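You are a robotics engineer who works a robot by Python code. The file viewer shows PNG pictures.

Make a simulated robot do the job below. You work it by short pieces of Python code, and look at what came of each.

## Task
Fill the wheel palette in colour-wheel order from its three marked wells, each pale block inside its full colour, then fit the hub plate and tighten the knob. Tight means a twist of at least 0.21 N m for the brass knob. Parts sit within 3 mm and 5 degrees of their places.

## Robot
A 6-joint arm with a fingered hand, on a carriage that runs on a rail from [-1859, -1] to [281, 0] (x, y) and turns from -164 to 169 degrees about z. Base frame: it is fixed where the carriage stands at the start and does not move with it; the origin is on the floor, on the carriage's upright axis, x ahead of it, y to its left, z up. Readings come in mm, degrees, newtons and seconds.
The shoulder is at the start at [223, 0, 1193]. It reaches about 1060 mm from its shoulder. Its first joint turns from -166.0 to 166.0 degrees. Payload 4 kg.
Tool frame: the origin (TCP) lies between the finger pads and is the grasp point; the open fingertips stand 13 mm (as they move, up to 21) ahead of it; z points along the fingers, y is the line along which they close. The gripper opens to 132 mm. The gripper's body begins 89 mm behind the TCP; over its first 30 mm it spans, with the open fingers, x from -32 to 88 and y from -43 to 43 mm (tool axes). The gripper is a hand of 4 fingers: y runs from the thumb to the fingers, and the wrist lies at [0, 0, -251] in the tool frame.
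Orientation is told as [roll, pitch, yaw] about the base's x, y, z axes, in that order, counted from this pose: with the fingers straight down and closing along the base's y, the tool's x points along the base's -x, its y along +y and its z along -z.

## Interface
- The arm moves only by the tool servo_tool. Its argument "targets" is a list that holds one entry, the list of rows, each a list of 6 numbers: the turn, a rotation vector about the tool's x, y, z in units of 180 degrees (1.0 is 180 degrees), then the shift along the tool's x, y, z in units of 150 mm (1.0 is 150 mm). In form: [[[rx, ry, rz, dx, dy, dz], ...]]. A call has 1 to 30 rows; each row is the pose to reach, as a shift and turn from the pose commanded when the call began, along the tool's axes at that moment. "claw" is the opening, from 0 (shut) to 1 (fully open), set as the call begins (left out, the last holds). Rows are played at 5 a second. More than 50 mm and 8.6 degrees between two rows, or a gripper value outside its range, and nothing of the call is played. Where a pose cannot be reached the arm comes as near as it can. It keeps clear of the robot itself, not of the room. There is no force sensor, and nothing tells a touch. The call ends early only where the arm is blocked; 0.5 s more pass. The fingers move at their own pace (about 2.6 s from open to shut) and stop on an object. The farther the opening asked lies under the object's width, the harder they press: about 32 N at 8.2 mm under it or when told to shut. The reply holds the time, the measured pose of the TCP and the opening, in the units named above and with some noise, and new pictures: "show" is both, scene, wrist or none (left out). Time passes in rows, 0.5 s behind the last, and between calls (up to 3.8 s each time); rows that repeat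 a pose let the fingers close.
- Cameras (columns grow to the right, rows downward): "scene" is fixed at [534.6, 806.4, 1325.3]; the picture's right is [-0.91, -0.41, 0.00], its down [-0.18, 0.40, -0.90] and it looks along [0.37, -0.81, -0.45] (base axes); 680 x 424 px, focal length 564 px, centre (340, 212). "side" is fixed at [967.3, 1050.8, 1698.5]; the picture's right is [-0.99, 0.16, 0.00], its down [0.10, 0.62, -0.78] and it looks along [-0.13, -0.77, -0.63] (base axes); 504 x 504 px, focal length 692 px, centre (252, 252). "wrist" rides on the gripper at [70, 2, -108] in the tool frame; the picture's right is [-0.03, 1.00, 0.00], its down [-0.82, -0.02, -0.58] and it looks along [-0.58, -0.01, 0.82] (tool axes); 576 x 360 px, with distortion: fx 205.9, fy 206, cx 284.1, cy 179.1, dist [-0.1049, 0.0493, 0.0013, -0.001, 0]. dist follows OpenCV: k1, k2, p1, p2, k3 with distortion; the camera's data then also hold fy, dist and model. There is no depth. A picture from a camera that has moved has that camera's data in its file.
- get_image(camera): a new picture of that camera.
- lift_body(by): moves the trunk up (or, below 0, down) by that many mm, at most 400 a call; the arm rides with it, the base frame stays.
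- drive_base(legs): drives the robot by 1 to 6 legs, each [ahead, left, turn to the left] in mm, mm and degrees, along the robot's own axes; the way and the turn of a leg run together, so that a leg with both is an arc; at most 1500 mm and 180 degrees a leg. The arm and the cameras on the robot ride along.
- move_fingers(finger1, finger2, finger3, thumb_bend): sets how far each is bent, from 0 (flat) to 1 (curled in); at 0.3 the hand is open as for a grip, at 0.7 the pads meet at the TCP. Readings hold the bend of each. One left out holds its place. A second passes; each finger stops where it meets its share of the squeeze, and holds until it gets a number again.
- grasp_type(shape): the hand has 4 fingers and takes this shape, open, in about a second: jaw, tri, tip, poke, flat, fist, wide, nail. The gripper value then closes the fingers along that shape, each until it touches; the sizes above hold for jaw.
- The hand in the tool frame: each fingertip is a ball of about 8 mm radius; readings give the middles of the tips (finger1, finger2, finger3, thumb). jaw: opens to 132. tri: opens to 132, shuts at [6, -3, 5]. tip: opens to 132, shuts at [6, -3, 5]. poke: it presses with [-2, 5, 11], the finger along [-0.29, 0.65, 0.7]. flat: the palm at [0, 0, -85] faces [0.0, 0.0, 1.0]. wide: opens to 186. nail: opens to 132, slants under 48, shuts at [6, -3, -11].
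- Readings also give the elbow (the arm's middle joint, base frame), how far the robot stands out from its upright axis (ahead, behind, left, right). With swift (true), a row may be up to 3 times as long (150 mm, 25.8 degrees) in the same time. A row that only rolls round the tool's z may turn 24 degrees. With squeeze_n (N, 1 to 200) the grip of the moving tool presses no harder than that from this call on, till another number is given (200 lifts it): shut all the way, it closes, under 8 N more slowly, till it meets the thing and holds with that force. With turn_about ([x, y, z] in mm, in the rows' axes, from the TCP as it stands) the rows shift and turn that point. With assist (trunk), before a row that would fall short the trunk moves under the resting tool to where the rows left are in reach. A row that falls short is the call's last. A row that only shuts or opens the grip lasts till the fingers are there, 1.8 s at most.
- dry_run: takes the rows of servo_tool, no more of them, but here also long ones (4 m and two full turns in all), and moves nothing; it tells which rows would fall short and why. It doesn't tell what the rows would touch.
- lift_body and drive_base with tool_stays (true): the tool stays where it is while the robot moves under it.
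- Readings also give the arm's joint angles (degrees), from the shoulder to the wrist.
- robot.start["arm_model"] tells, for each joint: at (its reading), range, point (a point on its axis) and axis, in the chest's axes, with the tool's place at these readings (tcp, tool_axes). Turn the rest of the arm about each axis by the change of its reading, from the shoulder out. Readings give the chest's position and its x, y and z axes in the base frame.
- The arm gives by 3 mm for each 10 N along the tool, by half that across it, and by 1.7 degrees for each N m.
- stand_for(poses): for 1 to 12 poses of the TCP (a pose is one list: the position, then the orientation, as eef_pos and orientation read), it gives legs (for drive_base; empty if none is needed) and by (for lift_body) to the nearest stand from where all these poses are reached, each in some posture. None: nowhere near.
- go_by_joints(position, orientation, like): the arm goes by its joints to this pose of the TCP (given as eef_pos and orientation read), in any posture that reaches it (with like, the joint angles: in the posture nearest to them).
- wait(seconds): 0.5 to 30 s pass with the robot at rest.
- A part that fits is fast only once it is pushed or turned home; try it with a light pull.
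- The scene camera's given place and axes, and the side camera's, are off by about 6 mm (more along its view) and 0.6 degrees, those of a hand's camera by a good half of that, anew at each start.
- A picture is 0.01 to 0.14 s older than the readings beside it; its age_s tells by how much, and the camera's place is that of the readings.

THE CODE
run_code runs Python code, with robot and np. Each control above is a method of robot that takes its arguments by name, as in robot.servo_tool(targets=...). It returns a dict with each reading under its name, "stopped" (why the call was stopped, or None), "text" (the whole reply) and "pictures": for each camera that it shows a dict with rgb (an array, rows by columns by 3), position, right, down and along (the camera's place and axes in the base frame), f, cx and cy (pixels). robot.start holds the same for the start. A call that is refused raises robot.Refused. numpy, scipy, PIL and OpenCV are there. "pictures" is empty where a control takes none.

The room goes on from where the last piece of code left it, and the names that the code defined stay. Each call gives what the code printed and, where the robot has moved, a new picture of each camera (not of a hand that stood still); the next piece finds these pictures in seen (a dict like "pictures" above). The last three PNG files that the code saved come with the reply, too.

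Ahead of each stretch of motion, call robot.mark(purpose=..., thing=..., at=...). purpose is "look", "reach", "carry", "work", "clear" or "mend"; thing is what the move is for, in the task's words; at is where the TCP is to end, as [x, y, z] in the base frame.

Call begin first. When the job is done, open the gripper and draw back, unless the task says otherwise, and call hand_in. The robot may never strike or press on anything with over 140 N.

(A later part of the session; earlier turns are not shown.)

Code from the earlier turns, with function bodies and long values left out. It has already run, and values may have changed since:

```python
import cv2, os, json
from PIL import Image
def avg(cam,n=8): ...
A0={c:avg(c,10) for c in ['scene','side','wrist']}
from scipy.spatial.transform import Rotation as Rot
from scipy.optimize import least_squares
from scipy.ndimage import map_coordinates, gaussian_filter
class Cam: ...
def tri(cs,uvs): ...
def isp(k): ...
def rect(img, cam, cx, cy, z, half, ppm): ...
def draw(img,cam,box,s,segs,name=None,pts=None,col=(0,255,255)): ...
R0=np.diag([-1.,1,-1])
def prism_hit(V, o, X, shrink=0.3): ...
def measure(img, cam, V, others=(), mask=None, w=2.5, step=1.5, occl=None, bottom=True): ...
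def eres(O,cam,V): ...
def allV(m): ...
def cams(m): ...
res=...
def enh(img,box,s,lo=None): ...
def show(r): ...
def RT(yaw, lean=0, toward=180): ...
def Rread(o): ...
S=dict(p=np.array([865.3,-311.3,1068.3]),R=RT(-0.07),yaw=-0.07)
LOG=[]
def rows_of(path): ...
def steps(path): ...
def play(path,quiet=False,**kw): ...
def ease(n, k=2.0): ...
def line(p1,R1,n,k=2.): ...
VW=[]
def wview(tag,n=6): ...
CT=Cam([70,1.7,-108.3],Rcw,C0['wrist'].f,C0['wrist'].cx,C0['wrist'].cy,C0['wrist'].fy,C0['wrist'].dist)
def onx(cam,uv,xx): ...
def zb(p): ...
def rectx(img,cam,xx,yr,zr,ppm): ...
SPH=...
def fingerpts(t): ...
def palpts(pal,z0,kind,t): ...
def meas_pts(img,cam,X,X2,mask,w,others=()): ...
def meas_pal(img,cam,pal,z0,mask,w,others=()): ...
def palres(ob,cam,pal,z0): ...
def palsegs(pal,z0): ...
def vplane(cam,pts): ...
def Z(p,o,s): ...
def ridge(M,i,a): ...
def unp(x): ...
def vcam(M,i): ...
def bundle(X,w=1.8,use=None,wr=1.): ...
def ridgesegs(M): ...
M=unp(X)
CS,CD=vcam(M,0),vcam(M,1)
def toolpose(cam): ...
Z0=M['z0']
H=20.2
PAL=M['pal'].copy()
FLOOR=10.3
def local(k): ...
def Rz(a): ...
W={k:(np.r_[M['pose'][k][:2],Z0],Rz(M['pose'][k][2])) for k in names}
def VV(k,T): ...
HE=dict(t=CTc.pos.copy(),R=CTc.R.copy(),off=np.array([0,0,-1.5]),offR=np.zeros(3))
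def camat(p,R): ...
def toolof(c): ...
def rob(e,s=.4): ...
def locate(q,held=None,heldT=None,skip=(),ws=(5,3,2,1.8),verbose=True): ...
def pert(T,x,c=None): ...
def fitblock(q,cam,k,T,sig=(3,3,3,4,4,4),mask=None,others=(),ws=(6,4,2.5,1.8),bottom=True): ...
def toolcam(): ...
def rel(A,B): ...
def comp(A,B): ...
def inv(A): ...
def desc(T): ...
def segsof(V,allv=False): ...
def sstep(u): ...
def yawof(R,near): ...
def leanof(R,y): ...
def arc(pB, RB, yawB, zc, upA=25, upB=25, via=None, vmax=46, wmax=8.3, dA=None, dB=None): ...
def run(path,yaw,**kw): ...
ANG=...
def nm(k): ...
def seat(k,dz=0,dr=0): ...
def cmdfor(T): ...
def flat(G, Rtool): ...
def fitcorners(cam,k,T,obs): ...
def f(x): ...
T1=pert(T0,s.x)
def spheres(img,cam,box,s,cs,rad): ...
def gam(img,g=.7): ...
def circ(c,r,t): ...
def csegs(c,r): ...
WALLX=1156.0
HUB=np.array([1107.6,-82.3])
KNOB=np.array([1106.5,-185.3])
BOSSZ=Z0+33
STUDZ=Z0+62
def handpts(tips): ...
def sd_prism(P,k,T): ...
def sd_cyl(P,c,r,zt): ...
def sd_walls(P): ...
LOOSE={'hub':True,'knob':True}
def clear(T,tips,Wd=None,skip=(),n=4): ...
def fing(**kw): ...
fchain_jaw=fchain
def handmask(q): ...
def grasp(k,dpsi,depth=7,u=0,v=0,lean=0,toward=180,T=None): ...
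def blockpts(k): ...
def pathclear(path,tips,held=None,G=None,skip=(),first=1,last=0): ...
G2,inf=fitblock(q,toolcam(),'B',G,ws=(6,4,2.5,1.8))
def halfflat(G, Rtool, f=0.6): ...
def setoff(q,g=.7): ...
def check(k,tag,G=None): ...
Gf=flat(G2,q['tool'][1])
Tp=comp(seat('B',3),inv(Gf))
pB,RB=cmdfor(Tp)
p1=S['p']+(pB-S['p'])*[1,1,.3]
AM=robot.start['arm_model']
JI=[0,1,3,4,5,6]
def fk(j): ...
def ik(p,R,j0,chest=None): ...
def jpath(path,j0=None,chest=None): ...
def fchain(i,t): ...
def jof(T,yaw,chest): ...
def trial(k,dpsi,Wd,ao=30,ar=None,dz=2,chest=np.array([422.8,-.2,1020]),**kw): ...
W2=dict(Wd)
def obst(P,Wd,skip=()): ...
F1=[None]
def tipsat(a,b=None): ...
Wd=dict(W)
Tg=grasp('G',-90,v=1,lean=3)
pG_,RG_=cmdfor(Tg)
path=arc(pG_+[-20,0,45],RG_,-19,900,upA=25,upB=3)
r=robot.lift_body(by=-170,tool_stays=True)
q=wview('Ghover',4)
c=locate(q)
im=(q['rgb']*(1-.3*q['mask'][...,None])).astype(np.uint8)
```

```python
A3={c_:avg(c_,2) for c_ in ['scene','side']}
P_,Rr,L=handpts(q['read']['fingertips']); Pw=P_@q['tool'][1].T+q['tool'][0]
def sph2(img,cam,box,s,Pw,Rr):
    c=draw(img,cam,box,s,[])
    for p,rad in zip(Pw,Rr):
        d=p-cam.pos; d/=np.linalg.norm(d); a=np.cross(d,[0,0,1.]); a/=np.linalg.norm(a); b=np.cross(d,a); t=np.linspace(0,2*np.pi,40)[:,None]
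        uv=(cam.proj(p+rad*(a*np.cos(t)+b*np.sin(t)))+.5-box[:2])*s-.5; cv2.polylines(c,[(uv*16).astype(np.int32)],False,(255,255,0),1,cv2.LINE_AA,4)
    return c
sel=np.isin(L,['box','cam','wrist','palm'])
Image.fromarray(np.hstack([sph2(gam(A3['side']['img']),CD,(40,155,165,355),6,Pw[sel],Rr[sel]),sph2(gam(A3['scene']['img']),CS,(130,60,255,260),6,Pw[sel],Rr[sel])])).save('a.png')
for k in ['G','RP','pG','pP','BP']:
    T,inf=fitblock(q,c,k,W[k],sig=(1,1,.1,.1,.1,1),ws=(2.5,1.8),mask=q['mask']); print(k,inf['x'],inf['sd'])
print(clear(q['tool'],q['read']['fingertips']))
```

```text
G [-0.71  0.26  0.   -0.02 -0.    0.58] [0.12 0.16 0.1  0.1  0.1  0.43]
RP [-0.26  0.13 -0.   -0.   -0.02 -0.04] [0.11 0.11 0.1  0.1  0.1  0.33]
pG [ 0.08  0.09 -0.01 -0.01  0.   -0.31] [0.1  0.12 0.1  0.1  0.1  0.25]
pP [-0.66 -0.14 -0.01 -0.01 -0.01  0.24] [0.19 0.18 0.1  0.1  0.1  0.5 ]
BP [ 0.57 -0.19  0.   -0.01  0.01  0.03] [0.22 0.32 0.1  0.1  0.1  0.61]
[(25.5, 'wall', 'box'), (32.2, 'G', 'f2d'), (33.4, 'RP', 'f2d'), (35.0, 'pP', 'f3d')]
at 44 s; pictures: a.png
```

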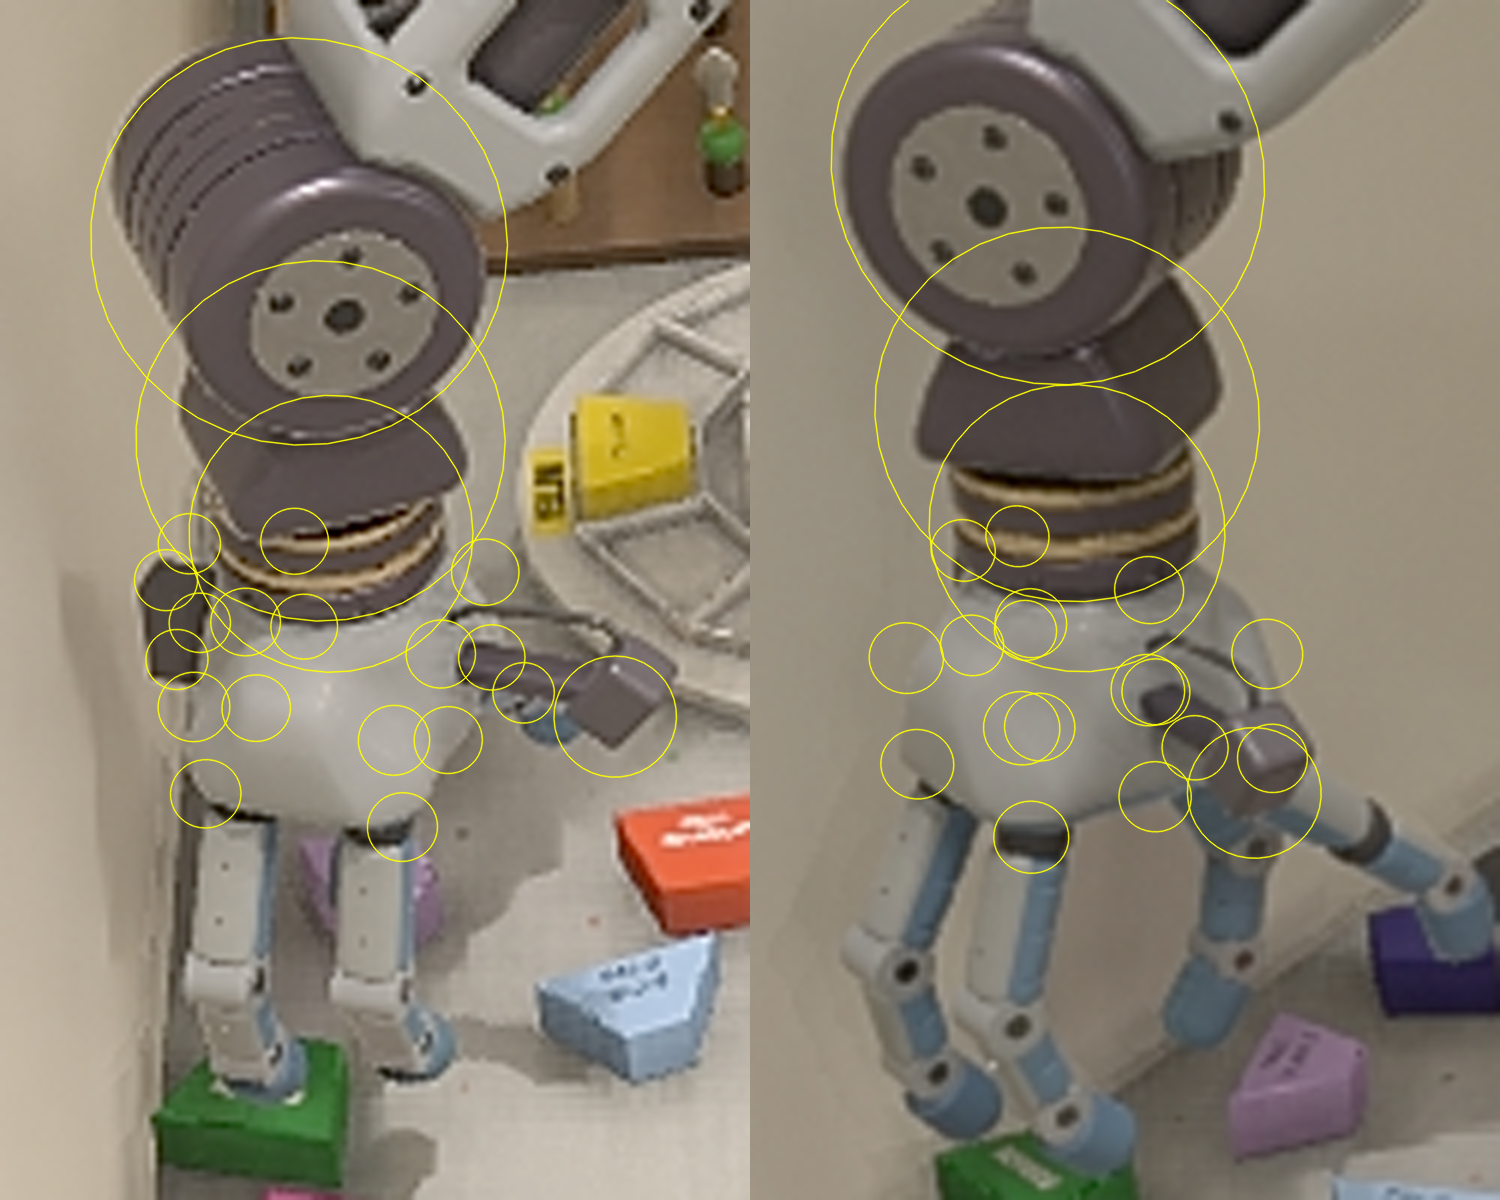

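```python
def refit(q,k,sig=(1,1,.1,.1,.1,1)):
    T,inf=fitblock(q,q['loc'],k,W[k],sig=sig,ws=(2.5,1.8),mask=q['mask'],others=[VV(j,W[j]) for j in W if j!=k]); 
    if inf is not None and inf['n']>40: W[k]=flat(T,np.eye(3)); W[k][0][2]=Z0
    return inf
def down(pB,RB,n=4):
    # finish the sideways part first, then sink straight
    p0=S['p']; R0_=S['R']; rv=Rot.from_matrix(RB@R0_.T).as_rotvec(); e=ease(n,1.3)
    return [(np.r_[p0[:2]+(pB-p0)[:2]*min(1,s/.55),p0[2]+(pB-p0)[2]*s],Rot.from_rotvec(rv*min(1,s/.55)).as_matrix()@R0_) for s in e]
def pinch(k,tag,b=0.7):
    r=fing(finger2=b,finger3=b)
    q=wview(tag,3); q['mask']=handmask(q); c=locate(q,skip=[k])
    G0=rel(q['tool'],W[k]); G,inf=fitblock(q,toolcam(),k,G0,sig=(3,3,1,1.5,1.5,4),ws=(5,3,1.8),mask=nearmask(q)); print('moved',inf['x'],inf['n'],round(inf['med'],2),'in hand',desc(G))
    print('tips in block',[inv(G)[0]+G[1].T@np.array(t) for t in q['read']['fingertips'][1:3]])
    draw(gam(q['img']),toolcam(),(200,130,380,250),6,segsof(VV(k,G),True),'b.png',pts=np.array(q['read']['fingertips']))
    return q,G
def nearmask(q):
    qq=dict(read=dict(fingertips=[q['read']['fingertips'][0],[-18,200,-13],[-18,-200,-13],q['read']['fingertips'][3]])); mk=np.zeros((360,576),np.uint8); tc=toolcam()
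    for i in(0,3):
        pts=fchain(i,np.array(q['read']['fingertips'][i]))
        for a,b in zip(pts,pts[1:]):
            for s_ in np.linspace(0,1,6):
                sp=SPH*np.array([11.5,10,10])+a+(b-a)*s_; Y=(sp-tc.pos)@tc.R; ok=(Y[:,2]>8)&(np.abs(Y[:,:2]/Y[:,2:]).max(1)<2.2)
                if ok.sum()>3: cv2.fillConvexPoly(mk,cv2.convexHull(tc.proj(sp[ok]).astype(np.int32)),1)
    return mk>0
for k in ['G','RP','pG','pP','BP']: refit(q,k)
setoff(q,1); HE['off'][2]=0
Tg=grasp('G',-90,v=.7,lean=3); pG_,RG_=cmdfor(Tg); path=down(pG_,RG_,5)
print(clear(Tg,q['read']['fingertips'],skip=['G']),pathclear(path,q['read']['fingertips']))
r=run(path,-19)
q,G=pinch('G','Ggrip')
```

```text
[(4.4, 'table', 'f1d'), (5.1, 'RP', 'f2d'), (5.2, 'wall', 'box'), (7.9, 'pP', 'f3d')] (0.7, 'G', 'f1d', 4)
t 45.1 rows 5 stop None cmd [1105.16  175.96  820.67] err [-0.86  0.04  0.93] [0.32 0.   0.27] j [-16.7, 42.8, 0.0, 91.9, -0.9, 42.6, -54.3] tips [[18.2, 16.0, 5.0], [-18.0, 33.3, 5.4], [-18.3, -35.0, 5.2], [18.7, -100.8, -13.7]] [0.65, 0.54, 0.54, 0.0] 103.8
t 46.4 None [[18.2, 16.0, 5.0], [-17.6, 26.7, 8.1], [-17.6, -25.9, 7.8], [18.7, -100.8, -13.7]] [0.65, 0.58, 0.58, 0.0]
cam in cmd tool [  72.24    1.44 -108.75] [-0.16  0.03 -0.13]
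Ggrip n 528 med 0.17 tool-cmd [-0.27  0.47  0.18] [0.26 0.   0.2 ]
moved [ 0.73 -0.34 -0.14 -0.38  0.49 -0.24] 155 0.21 in hand [ -18.32    0.27   18.98 -177.76   -1.65   90.28]
tips in block [array([26.1 ,  1.3 , 11.59]), array([-26.49,   0.99,  10.39])]
at 46 s; pictures: scene, wrist, side, b.png
```

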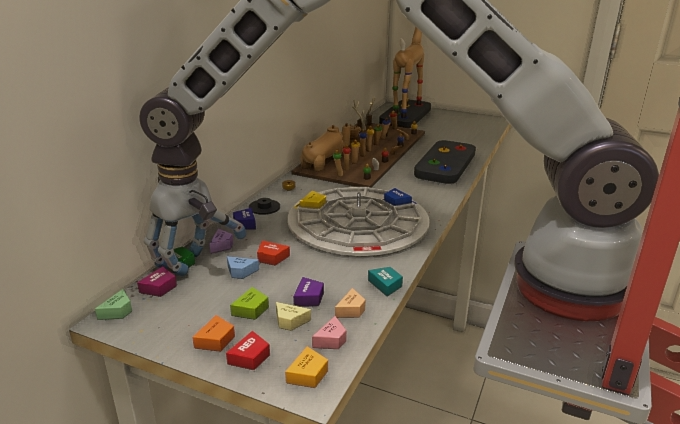

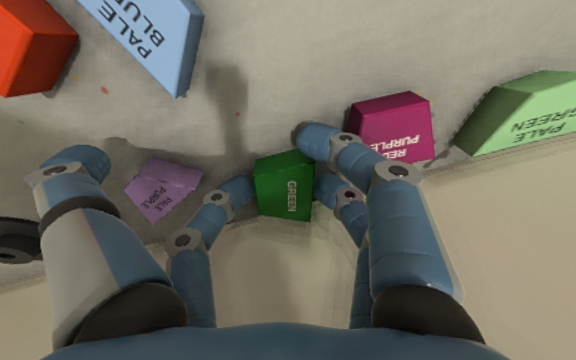

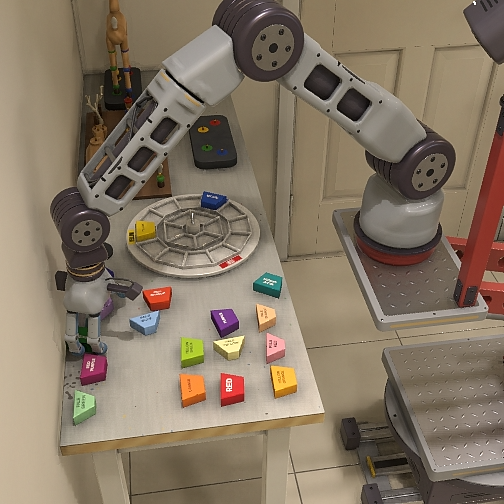

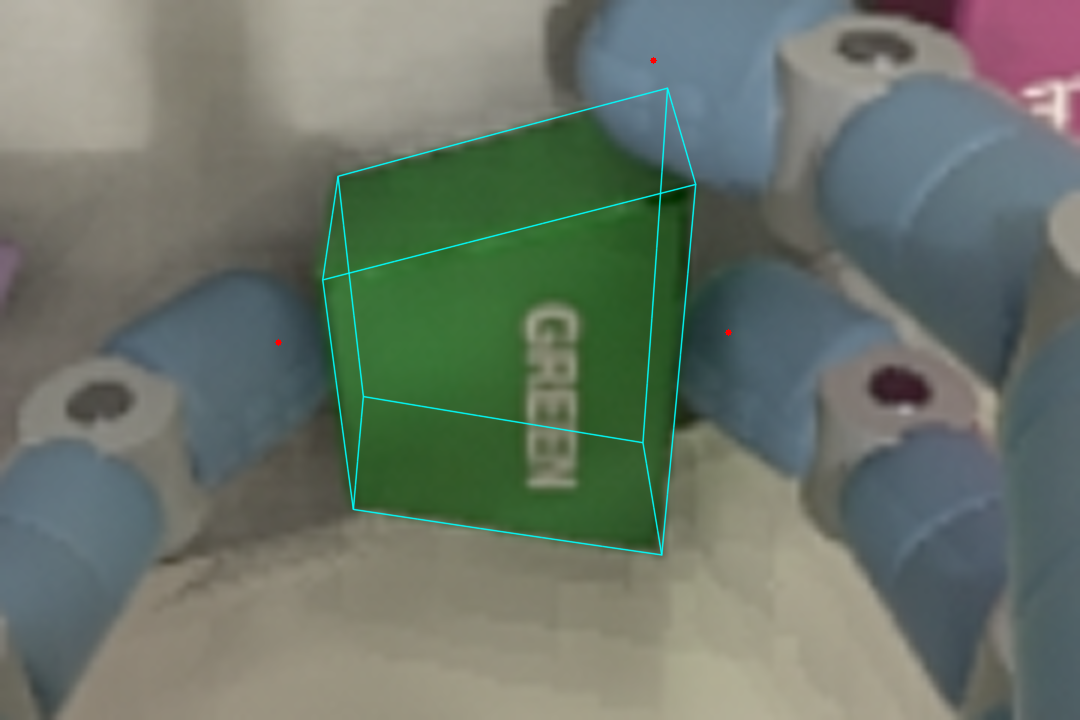

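```python
PINCH=np.array([-17.9,0,7.8])
def carry(k,G,qg,yaw,zc,hov=16,dA=None,via=None,go=True,slow=True):
    Gf=flat(G,qg['tool'][1]); pB,RB=cmdfor(comp(seat(k,hov),inv(Gf)))
    path=arc(pB,RB,yaw,zc,upA=24,upB=8,dA=dA,via=via)
    if slow: path=[(S['p']+(path[0][0]-S['p'])*.2,S['R'])]+path
    tips=qg['read']['fingertips']; pc=pathclear(path,tips,k,Gf,first=2); J=jpath(path)
    print('rows',len(path),'clear',pc,'jmin',J.min(0)[JI].round(),'jmax',J.max(0)[JI].round())
    if not go: return path
    assert pc[0]>1.5 and J[:,3].max()<146 and np.abs(J[:,6]).max()<170
    robot.mark(purpose='carry',thing=nm(k),at=[float(v) for v in pB-[0,0,hov-2]])
    r=run(path,yawof(RB,yaw))
    q=wview(k+'over',3); q['mask']=handmask(q)
    G2,inf=fitblock(q,toolcam(),k,G,sig=(3,3,2,2,2,4),ws=(6,4,2.5,1.8),mask=nearmask(q)); print('slip',inf['x'],inf['n'],round(inf['med'],2))
    c=locate(q,held=k,heldT=G2); Tb=comp(q['tool'],G2); q['err']=desc(rel(seat(k,hov),Tb)); print('block vs hover',q['err']); q['inf']=inf
    print('tips in block',[inv(G2)[0]+G2[1].T@np.array(t) for t in q['read']['fingertips'][1:3]])
    draw(gam(q['img']),c,(130,60,450,280),4,segsof(VV(k,Tb),True)+ridgesegs(M)+palsegs(PAL,Z0),'b.png')
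    return q,G2
def lower(k,q,G2,dz=None,b=0.545,mn=0.0,level=True,dr=0,**fk_):
    setoff(q,.8); Gf=flat(G2,q['tool'][1]) if level else G2; tips=q['read']['fingertips']
    for d in ([dz] if dz is not None else np.arange(1,16,.5)):
        Tp=comp(seat(k,d,dr),inv(Gf)); cl=clear(Tp,tips,skip=[k])
        if cl[0][0]>=mn: break
    print('release height',d,cl); assert dz is not None or d<7
    pB,RB=cmdfor(Tp); p1=S['p']+(pB-S['p'])*[1,1,.3]
    r=run([(p1,RB),(p1+(pB-p1)*.7,RB),(pB,RB)],S['yaw'])
    robot.mark(purpose='clear',thing=nm(k),at=[float(v) for v in S['p']])
    r=fing(finger2=b,finger3=b,**fk_)
    return check(k,k+'free',G2)
q,G2=carry('G',G,q,-150,895,dA=(-.3,0,1))
```

```text
rows 21 clear (6.3, 'wall', 'held', 2) jmin [-17.  25.  92.  -4.  39. -54.] jmax [ 20.  43. 113.  -1.  47.  43.]
t 51.1 rows 21 stop None cmd [ 971.9  -183.78  847.29] err [-2.    0.18 -0.59] [-0.13 -0.02 -0.18] j [19.9, 29.6, 0.0, 113.2, -4.7, 38.2, 43.5] tips [[18.2, 16.0, 5.0], [-18.0, 25.7, 8.1], [-18.1, -24.7, 7.5], [18.7, -100.8, -13.7]] [0.65, 0.59, 0.59, 0.0] 103.8
cam in cmd tool [  66.82    0.03 -107.86] [-0.22 -0.02  0.  ]
slip [-0.61  0.24  0.67  3.08 -1.19  0.07] 166 0.22
Gover n 166 med 0.23 tool-cmd [-2.27 -0.59 -2.74] [-0.09 -0.13  0.13]
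block vs hover [-0.22 -1.05 -2.02  2.63 -0.77  0.07]
tips in block [array([25.6 ,  0.32, 10.35]), array([-24.8 ,  -0.02,  10.57])]
at 51 s; pictures: scene, wrist, side, b.png
```

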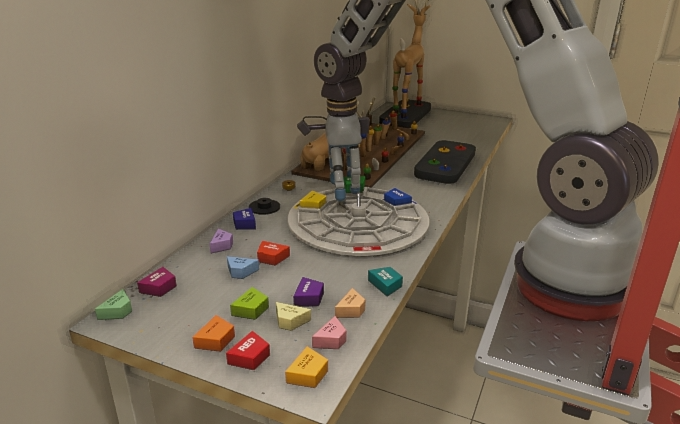

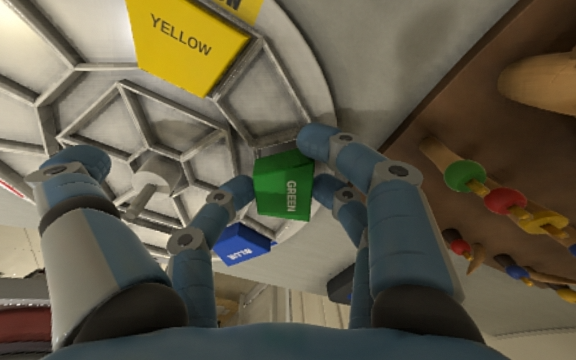

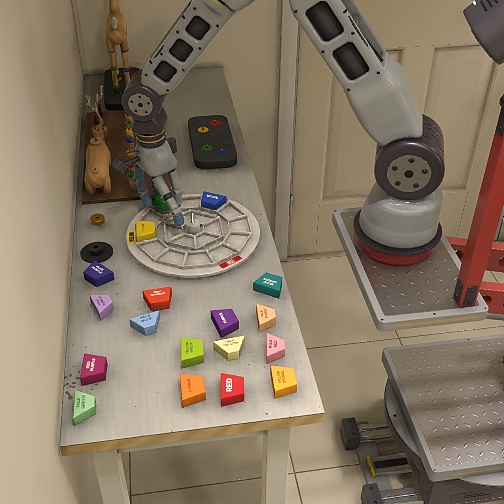

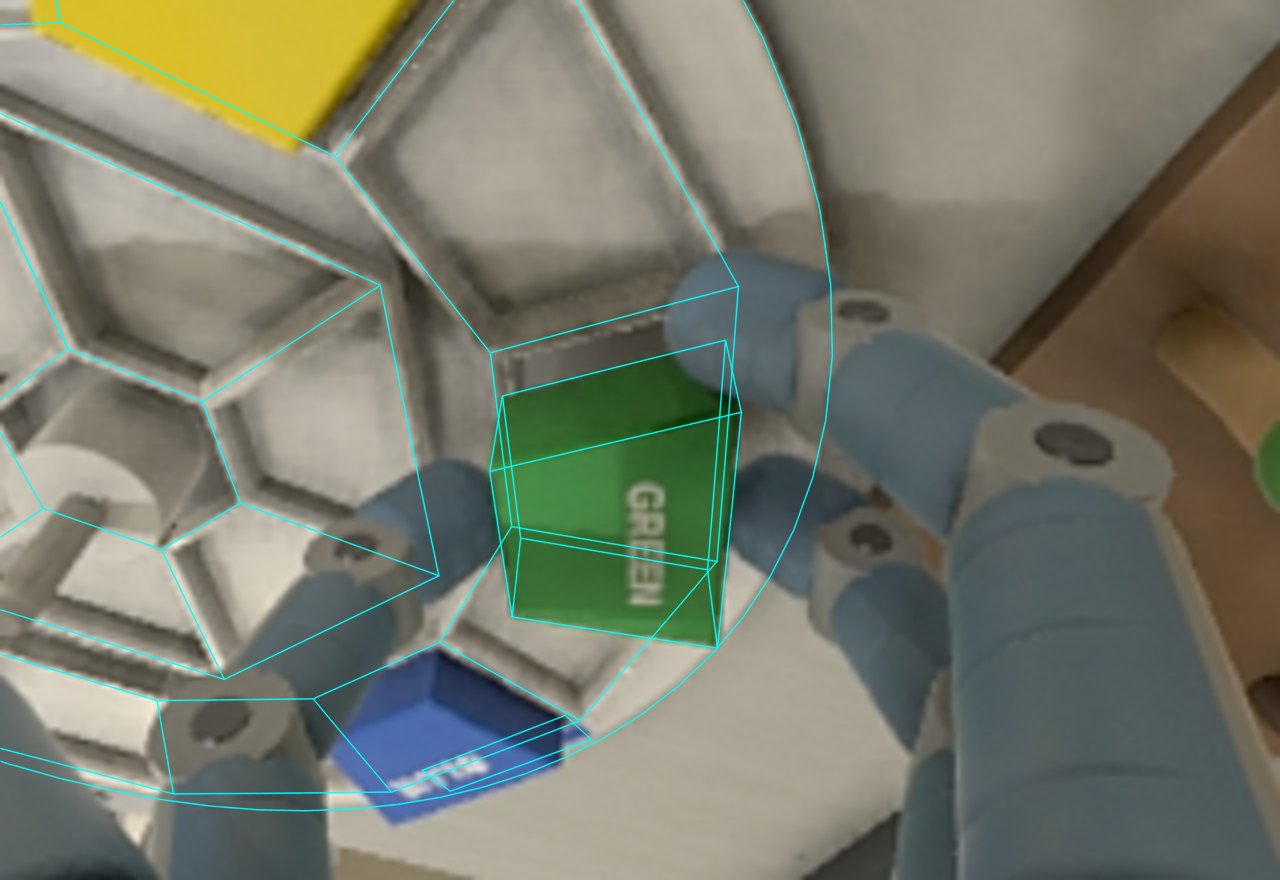

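```python
def wallsegs(wp):
    # wp: 4 radii, rib radius, ring radius, top height of ribs, top height of rings
    A=[];B=[];RH=[]
    def pt(i,a,z):
        rr=wp[i]/np.cos(np.radians(30 if i<2 else 15)); t=np.radians(a+PAL[2]); return [PAL[0]+rr*np.cos(t),PAL[1]+rr*np.sin(t),z]
    for i in range(4):
        st=60 if i<2 else 30
        for a in np.arange(st/2,360,st):
            z=Z0+wp[7]-wp[5]; A.append(pt(i,a,z)); B.append(pt(i,a+st,z)); RH.append(wp[5])
            if i%2: z=Z0+wp[6]-wp[4]; A.append(pt(i-1,a,z)); B.append(pt(i,a,z)); RH.append(wp[4])
    return np.array(A),np.array(B),np.array(RH)
def silh(cam,WS,idx,t,sg):
    A,B,RH=WS; C=A[idx]+(B[idx]-A[idx])*t[:,None]; e=(B[idx]-A[idx]); e/=np.linalg.norm(e,axis=1,keepdims=True)
    n=np.cross(e,cam.pos-C); n/=np.linalg.norm(n,axis=1,keepdims=True); n*=sg[:,None]
    return C+n*RH[idx][:,None],n,e
def meas_walls(q,cam,wp,others,w=2):
    WS=wallsegs(wp); L=np.linalg.norm(WS[1]-WS[0],axis=1); idx=[];t=[];sg=[]
    for i,l in enumerate(L):
        for tt in np.arange(5.5,l-5.4,3)/l:
            for s_ in(1,-1): idx.append(i); t.append(tt); sg.append(s_)
    idx=np.array(idx); t=np.array(t); sg=np.array(sg); Xs,n,e=silh(cam,WS,idx,t,sg)
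    Y=(Xs-cam.pos)@cam.R; ok=(n[:,2]>-.03)&(n[:,2]<.8)&(Y[:,2]>20)&(np.abs(Y[:,:2]/Y[:,2:]).max(1)<1.8)
    uv=cam.proj(Xs); ok&=(uv[:,0]>4)&(uv[:,0]<571)&(uv[:,1]>4)&(uv[:,1]<355)
    ok&=~q['mask'][np.clip(uv[:,1].round().astype(int),0,359),np.clip(uv[:,0].round().astype(int),0,575)]
    ok&=np.linalg.norm(Xs-cam.pos,axis=1)<235
    for U in others: ok&=~prism_hit(U,cam.pos,Xs,-3)
    for s_ in np.linspace(0,.45,16):
        Pq=Xs+(cam.pos-Xs)*s_; ok&=(sd_cyl(Pq,PAL,14,BOSSZ)>2)&(sd_cyl(Pq,PAL,4,STUDZ)>3)
    idx,t,sg,Xs,n,e,uv=[a[ok] for a in(idx,t,sg,Xs,n,e,uv)]
    if len(idx)==0: return None
    d=cam.proj(Xs+e*.1)-uv; d/=np.linalg.norm(d,axis=1,keepdims=True); nr=np.stack([-d[:,1],d[:,0]],1); nr*=np.sign(((cam.proj(Xs+n*.1)-uv)*nr).sum(1))[:,None]
    g_=q['img'].mean(2).astype(np.float32); ts=np.arange(-w-1,w+1.01,.25); pr=0
    for o in(-1.5,0,1.5):
        P=uv[:,None]+nr[:,None]*ts[None,:,None]+o*d[:,None]; pr=pr+cv2.remap(g_,P[...,0].astype(np.float32),P[...,1].astype(np.float32),cv2.INTER_CUBIC)/3
    g=gaussian_filter(pr[:,:-4]-pr[:,4:],(0,1.)); tc_=ts[2:-2]; j=g.argmax(1); ar=np.arange(len(j)); ok=(j>0)&(j<len(tc_)-1)&(g[ar,j]>7); j=np.clip(j,1,len(tc_)-2)
    a,b,c_=g[ar,j-1],g[ar,j],g[ar,j+1]; o=tc_[j]+.125*(a-c_)/(a-2*b+c_-1e-9)
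    return [x[ok] for x in(idx,t,sg,uv+nr*o[:,None],nr)]
def wres(ob,cam,WS):
    if ob is None: return np.zeros(0)
    idx,t,sg,uv,nr=ob; return ((cam.proj(silh(cam,WS,idx,t,sg)[0])-uv)*nr).sum(1)*.7
vs={v['tag']:v for v in VW}
use=['pal1','Yover','Yover2','Yfree','Bover','Bfree','Gover']
heldV={'Yover':[VV('Y',T1)],'Yover2':[VV('Y',seat('Y',12))],'Yfree':[VV('Y',W['Y'])],'Bover':[VV('B',seat('B',16)),VV('Y',W['Y'])],'Bfree':[VV(k,W[k]) for k in 'YB'],'Gover':[VV('G',seat('G',15))]+[VV(k,W[k]) for k in 'YB'],'pal1':[]}
for t_ in use[:4]: vs[t_]['mask']=handmask(vs[t_])
WP=np.array([21,58.45,75.54,118.5,2.2,1.5,17.8,17.8]); xx=np.r_[WP,np.zeros(6*len(use))]
base=[Cam(vs[t_]['cmd'][0]+[0,0,-.3]+vs[t_]['cmd'][1]@HE['t'],Rot.from_rotvec(np.radians(HE['offR'])).as_matrix()@vs[t_]['cmd'][1]@HE['R'],CT.f,CT.cx,CT.cy,CT.fy,CT.dist) for t_ in use]
for w in(3,2,1.5,1.5):
    cams_=[b.corr(xx[8+6*i:14+6*i]) for i,b in enumerate(base)]
    OBS=[(meas_walls(vs[t_],c,xx[:8],heldV[t_],w),meas_pal(vs[t_]['img'],c,PAL,Z0,vs[t_]['mask'],w+.5,heldV[t_])) for t_,c in zip(use,cams_)]
    def res(x):
        WS=wallsegs(x[:8]); e=[]
        for i,b in enumerate(base):
            c=b.corr(x[8+6*i:14+6*i]); e.append(np.r_[wres(OBS[i][0],c,WS),palres(OBS[i][1],c,PAL,Z0)])
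        res.e=e; return np.r_[rob(np.concatenate(e)),(x[8:].reshape(-1,6)/[1,1,1,.15,.15,.15]).ravel()]
    s=least_squares(res,xx,max_nfev=20); xx=s.x; res(xx); print(xx[:8],[(len(e),round(float(np.median(np.abs(e))),2)) for e in res.e])
for i,t_ in enumerate(use):
    p,R=toolof(base[i].corr(xx[8+6*i:14+6*i])); print(t_,p-vs[t_]['cmd'][0],np.degrees(Rot.from_matrix(R@vs[t_]['cmd'][1].T).as_rotvec()),'old',vs[t_]['tool'][0]-vs[t_]['cmd'][0])
c=base[-1].corr(xx[-6:]); im=draw(gam(q['img']),c,(20,0,360,260),4.5,ridgesegs(M)+palsegs(PAL,Z0)+segsof(VV('Y',W['Y']))+segsof(VV('B',W['B'])))
for u in OBS[-1][0][3]: cv2.circle(im,tuple(((u+.5-[20,0])*4.5).astype(int).tolist()),2,(255,0,0),-1)
Image.fromarray(im).save('a.png')
```

```text
[ 21.15  58.78  75.04 118.64   1.55   0.71  20.35  20.03] [(156, 0.13), (281, 0.11), (225, 0.11), (214, 0.11), (348, 0.11), (283, 0.11), (198, 0.19)]
[ 21.11  58.76  75.   118.64   1.56   0.69  20.38  20.06] [(187, 0.13), (302, 0.1), (222, 0.09), (204, 0.1), (337, 0.11), (309, 0.11), (210, 0.12)]
[ 21.09  58.76  74.99 118.63   1.52   0.68  20.42  20.07] [(184, 0.13), (297, 0.1), (222, 0.09), (204, 0.09), (328, 0.1), (304, 0.11), (200, 0.12)]
[ 21.09  58.76  74.98 118.63   1.52   0.68  20.43  20.07] [(184, 0.13), (296, 0.1), (221, 0.09), (205, 0.09), (326, 0.1), (303, 0.11), (198, 0.12)]
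pal1 [-0.6   0.31 -1.38] [ 0.07 -0.1   0.18] old [-0.64  0.11 -1.38]
Yover [-0.09 -0.63  0.21] [-0.12  0.07  0.09] old [-0.43 -0.56  0.7 ]
Yover2 [-0.58  0.1   0.12] [-0.   -0.14 -0.06] old [-0.67 -0.18  0.4 ]
Yfree [ 0.33 -0.32  0.16] [ 0.05 -0.13  0.29] old [ 0.31 -0.24  0.14]
Bover [-0.67  0.53  0.36] [-0.14 -0.13 -0.02] old [-0.49  0.19  0.13]
Bfree [ 0.32 -0.73  0.16] [-0.05 -0.25 -0.04] old [ 0.18 -0.63  0.04]
Gover [-1.87  0.13 -0.72] [-0.12  0.05  0.14] old [-2.27 -0.59 -2.74]
at 51 s; pictures: a.png
```

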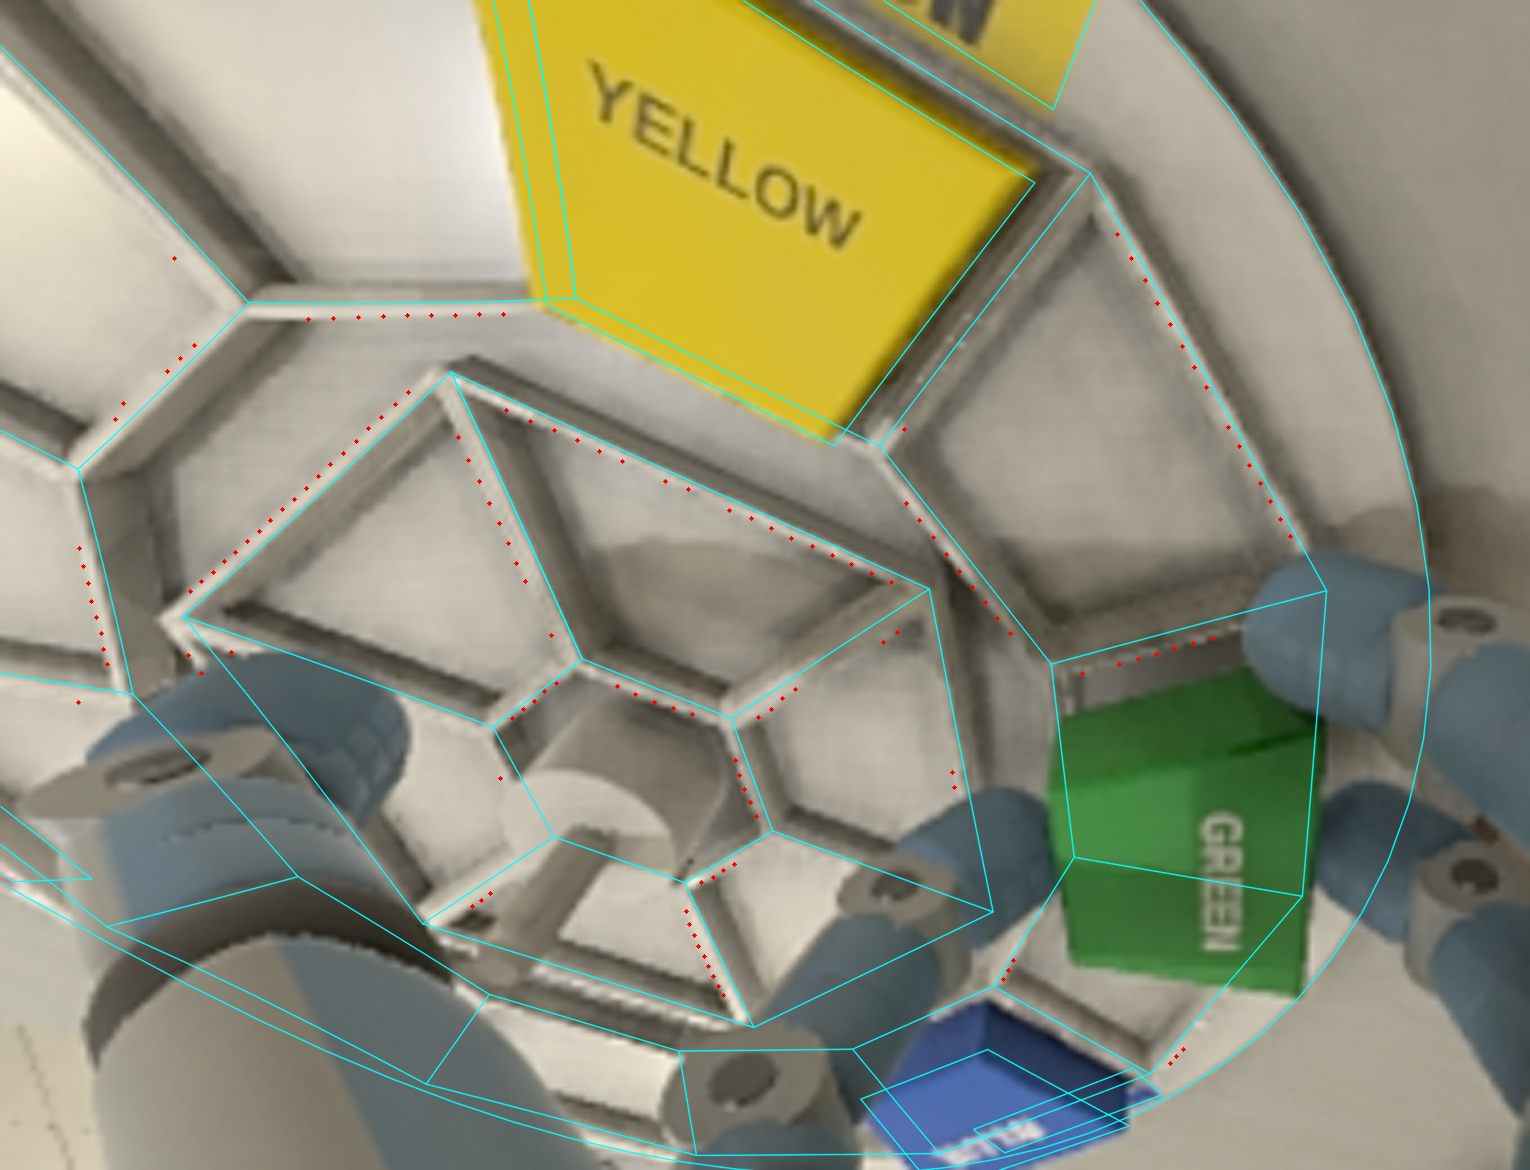

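```python
WP=xx[:8].copy(); WS0=wallsegs(WP)
for i,t_ in enumerate(use):
    vs[t_]['loc']=base[i].corr(xx[8+6*i:14+6*i]); vs[t_]['tool']=toolof(vs[t_]['loc'])
def multifit(k,T,views,sig=(3,3,4,3,3,4),ws=(8,5,3,1.8)):
    x=np.zeros(6); sig=np.array(sig,float)
    for w in ws:
        ob=[(c,measure(img,c,VV(k,pert(T,x)),(),mk,w=w if c.dist is not None else min(w,2.5),step=1.5,bottom=False)) for img,c,mk in views]; ob=[o for o in ob if o[1] is not None]
        def res(x):
            res.e=[eres(O,c,VV(k,pert(T,x))) for c,O in ob]; return np.r_[rob(np.concatenate(res.e),.4 if w<4 else 1),x/sig]
        s=least_squares(res,x); x=s.x; res(x)
    print(k,'x',x,[(len(e),round(float(np.median(np.abs(e))),2)) for e in res.e]); return pert(T,x)
vv=lambda t:(vs[t]['img'],vs[t]['loc'],vs[t]['mask'])
TY=multifit('Y',seat('Y'),[vv('Gover')]); TY=multifit('Y',seat('Y'),[vv('Yfree')]); TY=multifit('Y',seat('Y'),[vv('Gover'),vv('Yfree'),(A3['side']['img'],CD,None),(A3['scene']['img'],CS,None)])
TB=multifit('B',seat('B'),[vv('Bfree')]); TB=multifit('B',seat('B'),[vv('Gover'),vv('Bfree'),(A3['side']['img'],CD,None),(A3['scene']['img'],CS,None)])
draw(gam(q['img']),vs['Gover']['loc'],(20,0,360,280),4.2,segsof(VV('Y',TY))+segsof(VV('B',TB)),'a.png');
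# profile across a rib and a ring wall, seen from nearly straight above
c=vs['Bfree']['loc']; print(c.pos)
Image.fromarray(np.hstack([rect(gam(vs['Bfree']['img']),c,c.pos[0]+10,c.pos[1]-5,Z0+10.6,45,9),rect(gam(vs['Yover2']['img']),vs['Yover2']['loc'],vs['Yover2']['loc'].pos[0]-25,vs['Yover2']['loc'].pos[1]-10,Z0+10.6,45,9)])).save('b.png')
```

```text
Y x [ 0.1   1.17  0.91  0.16  0.03 -0.06] [(96, 0.11)]
Y x [ 0.24 -0.12  0.4  -0.92  0.77 -0.58] [(154, 0.16)]
Y x [ 0.35  0.75  1.69  0.12 -0.19  0.04] [(97, 0.14), (156, 0.26), (28, 0.21), (32, 0.17)]
B x [ 0.58 -1.15  3.45 -1.25  0.28  0.01] [(127, 0.17)]
B x [ 0.4   0.06  1.96 -0.31 -0.03 -0.56] [(71, 0.21), (127, 0.21), (33, 0.12), (30, 0.26)]
[ 783.28 -148.83  948.17]
at 51 s; pictures: a.png, b.png
```

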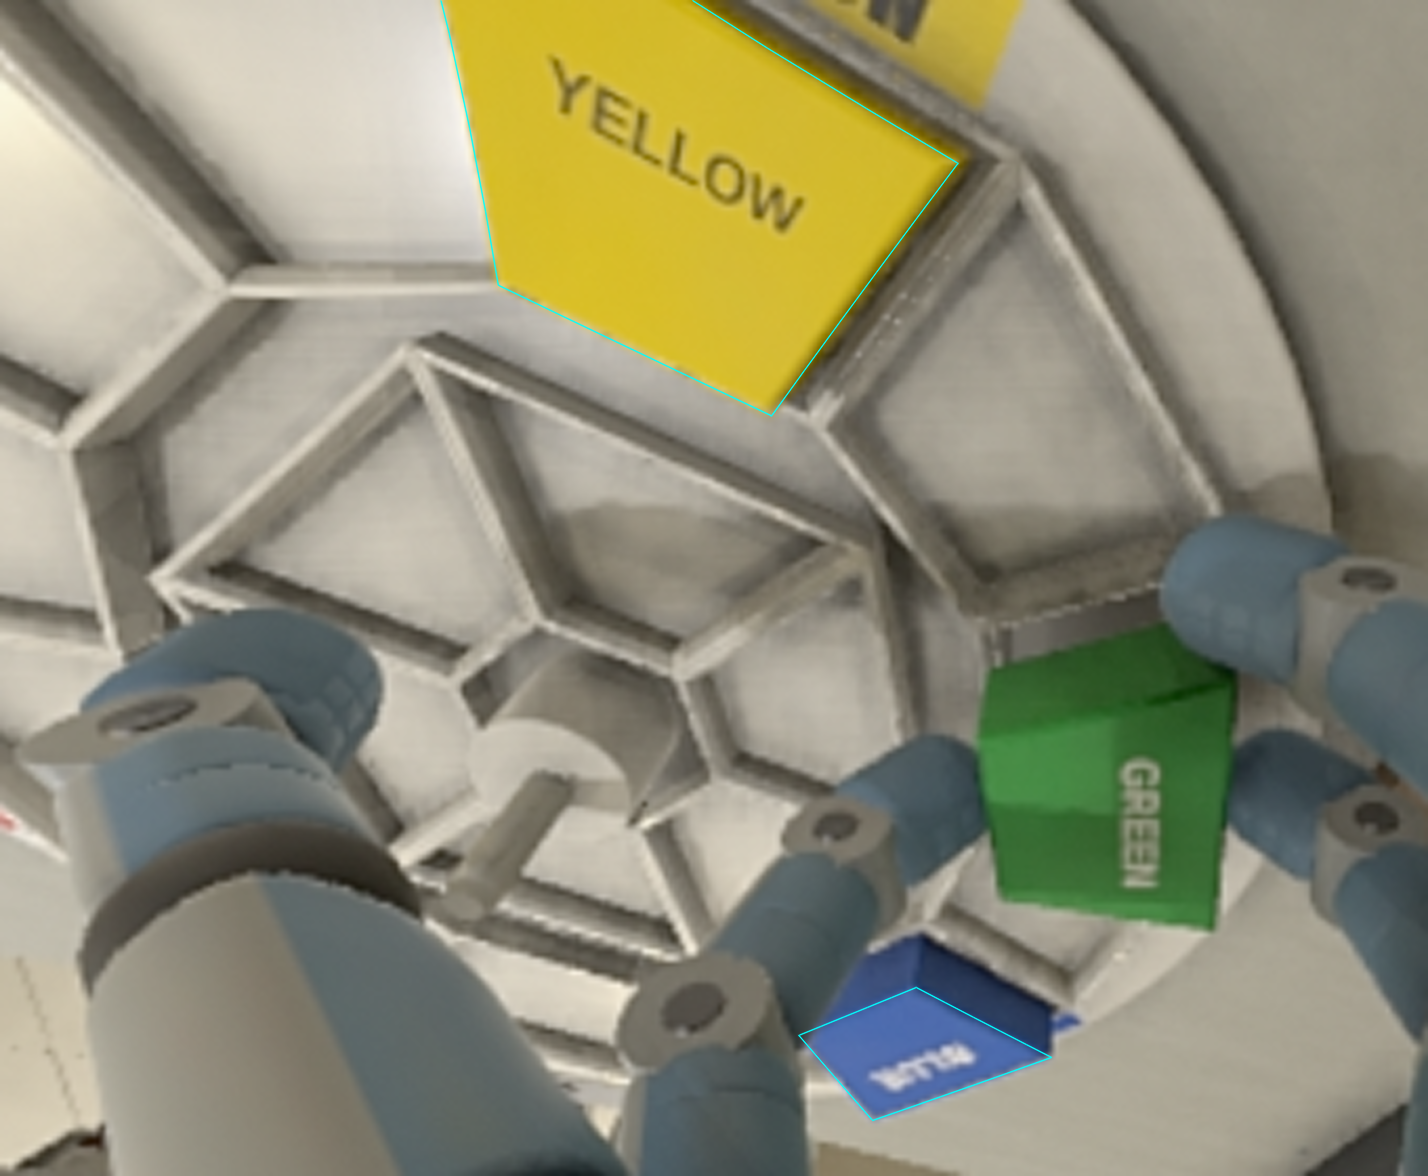

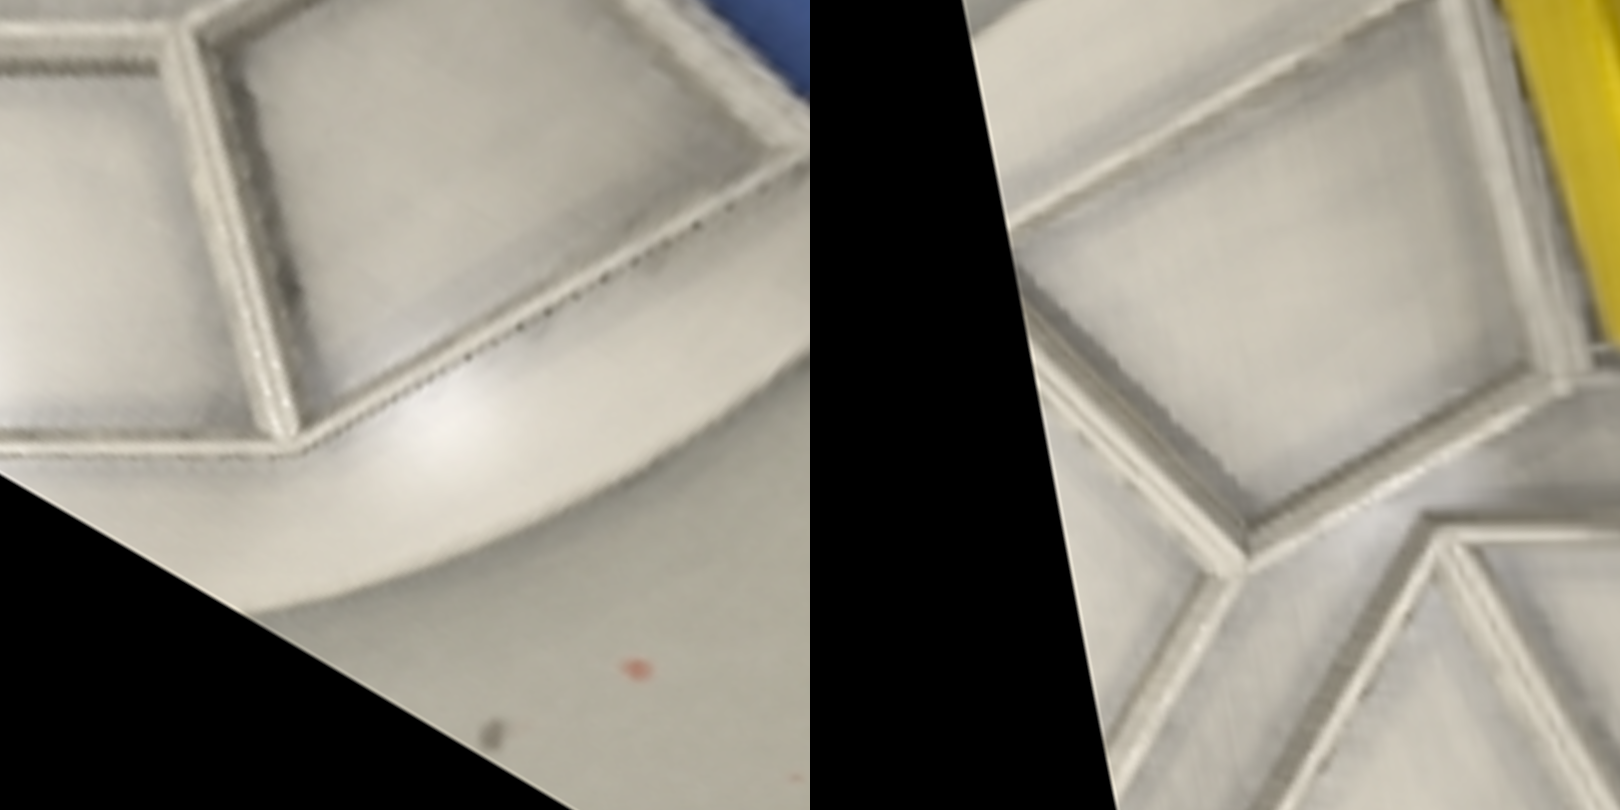

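```python
FLOOR=12.0
W['Y']=flat(TY,np.eye(3)); W['B']=flat(TB,np.eye(3))
def seat(k,dz=0,dr=0):
    a=ANG[k]+PAL[2]; r_=(39.9 if isp(k) else 96.9)+dr
    return (np.array([PAL[0]+r_*np.cos(np.radians(a)),PAL[1]+r_*np.sin(np.radians(a)),Z0+FLOOR+dz]),Rz(a))
def sd_walls(P):
    a=WS0[0][:,:2]; e=WS0[1][:,:2]-a; w=P[:,None,:2]-a; t=np.clip((w*e).sum(2)/(e*e).sum(1),0,1); d=np.linalg.norm(w-t[...,None]*e,axis=2)
    return (np.hypot(d,np.maximum(P[:,2:3]-WS0[0][:,2],0))-WS0[2]).min(1)
def ridgesegs(M=None): return [(a+[0,0,r_],b+[0,0,r_]) for a,b,r_ in zip(*WS0)]
def locate(q,held=None,heldT=None,skip=(),ws=(4,2.5,1.8,1.5),verbose=True):
    c0=camat(*q['cmd']); x=np.zeros(6); on=[k for k in W if k!=held]; Vs={k:VV(k,W[k]) for k in on}
    placed=lambda k:W[k][0][2]>Z0+6
    for w in ws:
        c=c0.corr(x); oc=list(Vs.values())
        if heldT is not None:
            p,R=toolof(c); hv=[VV(held,(p+R@heldT[0],R@heldT[1]))]
        else: hv=[]
        ob=[(k,measure(q['img'],c,Vs[k],[Vs[j] for j in on if j!=k]+hv,q['mask'],w=w,step=2.5,bottom=not placed(k))) for k in on if k not in skip]; ob=[o for o in ob if o[1] is not None]
        for k,O in ob:
            if placed(k): O[:,7]*=.5
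        pb=meas_pal(q['img'],c,PAL,Z0,q['mask'],w+.5,oc+hv); wb=meas_walls(q,c,WP,oc+hv,min(w,3))
        def res(x):
            c=c0.corr(x); res.e=np.concatenate([eres(O,c,Vs[k]) for k,O in ob]+[palres(pb,c,PAL,Z0),wres(wb,c,WS0)])
            return np.r_[rob(res.e,.4 if w<4 else 1),x/[1,1,1,.15,.15,.15]]
        s=least_squares(res,x); x=s.x; res(x)
    c=c0.corr(x); q['loc']=c; p,R=toolof(c); q['tool']=(p,R); q['nobs']=len(res.e)
    if verbose: print(q['tag'],'n',len(res.e),'med',np.median(np.abs(res.e)).round(2),'tool-cmd',p-q['cmd'][0],np.degrees(Rot.from_matrix(R@q['cmd'][1].T).as_rotvec()))
    return c
def check(k,tag,G=None):
    q=wview(tag,3); q['mask']=handmask(q); c=locate(q,held=k,heldT=G)
    T,inf=fitblock(q,c,k,seat(k),sig=(3,3,.5,1,1,4),bottom=False,ws=(4,3,1.8),mask=nearmask(q)); print(k,'off seat',inf['x'],'n',inf['n'],'med',round(inf['med'],2))
    W[k]=flat(T,np.eye(3)); W[k][0][2]=Z0+FLOOR
    draw(gam(q['img']),c,(160,90,420,260),4,segsof(VV(k,T))+ridgesegs(M),'a.png'); return inf['x']
HE['off']=np.array([-1.2,0.2,-.4]); c=locate(q,held='G',heldT=G2)
print(desc(rel(seat('G'),comp(q['tool'],G2))))
G2m=halfflat(G2,q['tool'][1],.5)
lower('G',q,G2m,mn=-0.3)
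```

```text
Gover n 304 med 0.1 tool-cmd [-1.92  0.11 -0.74] [-0.11  0.02  0.12]
[-0.57 -0.44 14.32  2.5  -0.71  0.07]
release height 5.0 [(-0.0, 'ribs', 'f3d'), (7.5, 'pal', 'f3d'), (18.7, 'boss', 'thd'), (19.5, 'table', 'f3d')]
t 52.0 rows 3 stop None cmd [ 973.14 -183.92  837.92] err [ 0.16  0.02 -1.22] [-0.03 -0.19  0.08] j [19.9, 30.6, 0.0, 113.1, -4.8, 37.2, 43.6] tips [[18.2, 16.0, 5.0], [-18.0, 25.7, 8.1], [-18.1, -24.7, 7.5], [18.7, -100.8, -13.7]] [0.65, 0.59, 0.59, 0.0] 103.8
t 53.2 None [[18.2, 16.0, 5.0], [-18.3, 33.9, 6.3], [-17.5, -34.0, 4.9], [18.7, -100.8, -13.7]] [0.65, 0.54, 0.54, 0.0]
cam in cmd tool [  68.03   -0.5  -108.85] [-0.22  0.14 -0.11]
Gfree n 315 med 0.12 tool-cmd [-1.32  0.   -0.29] [-0.06 -0.07  0.26]
G off seat [ 0.36  0.85  0.69  0.7  -0.1  -0.16] n 122 med 0.22
at 53 s; pictures: scene, wrist, side, a.png
```

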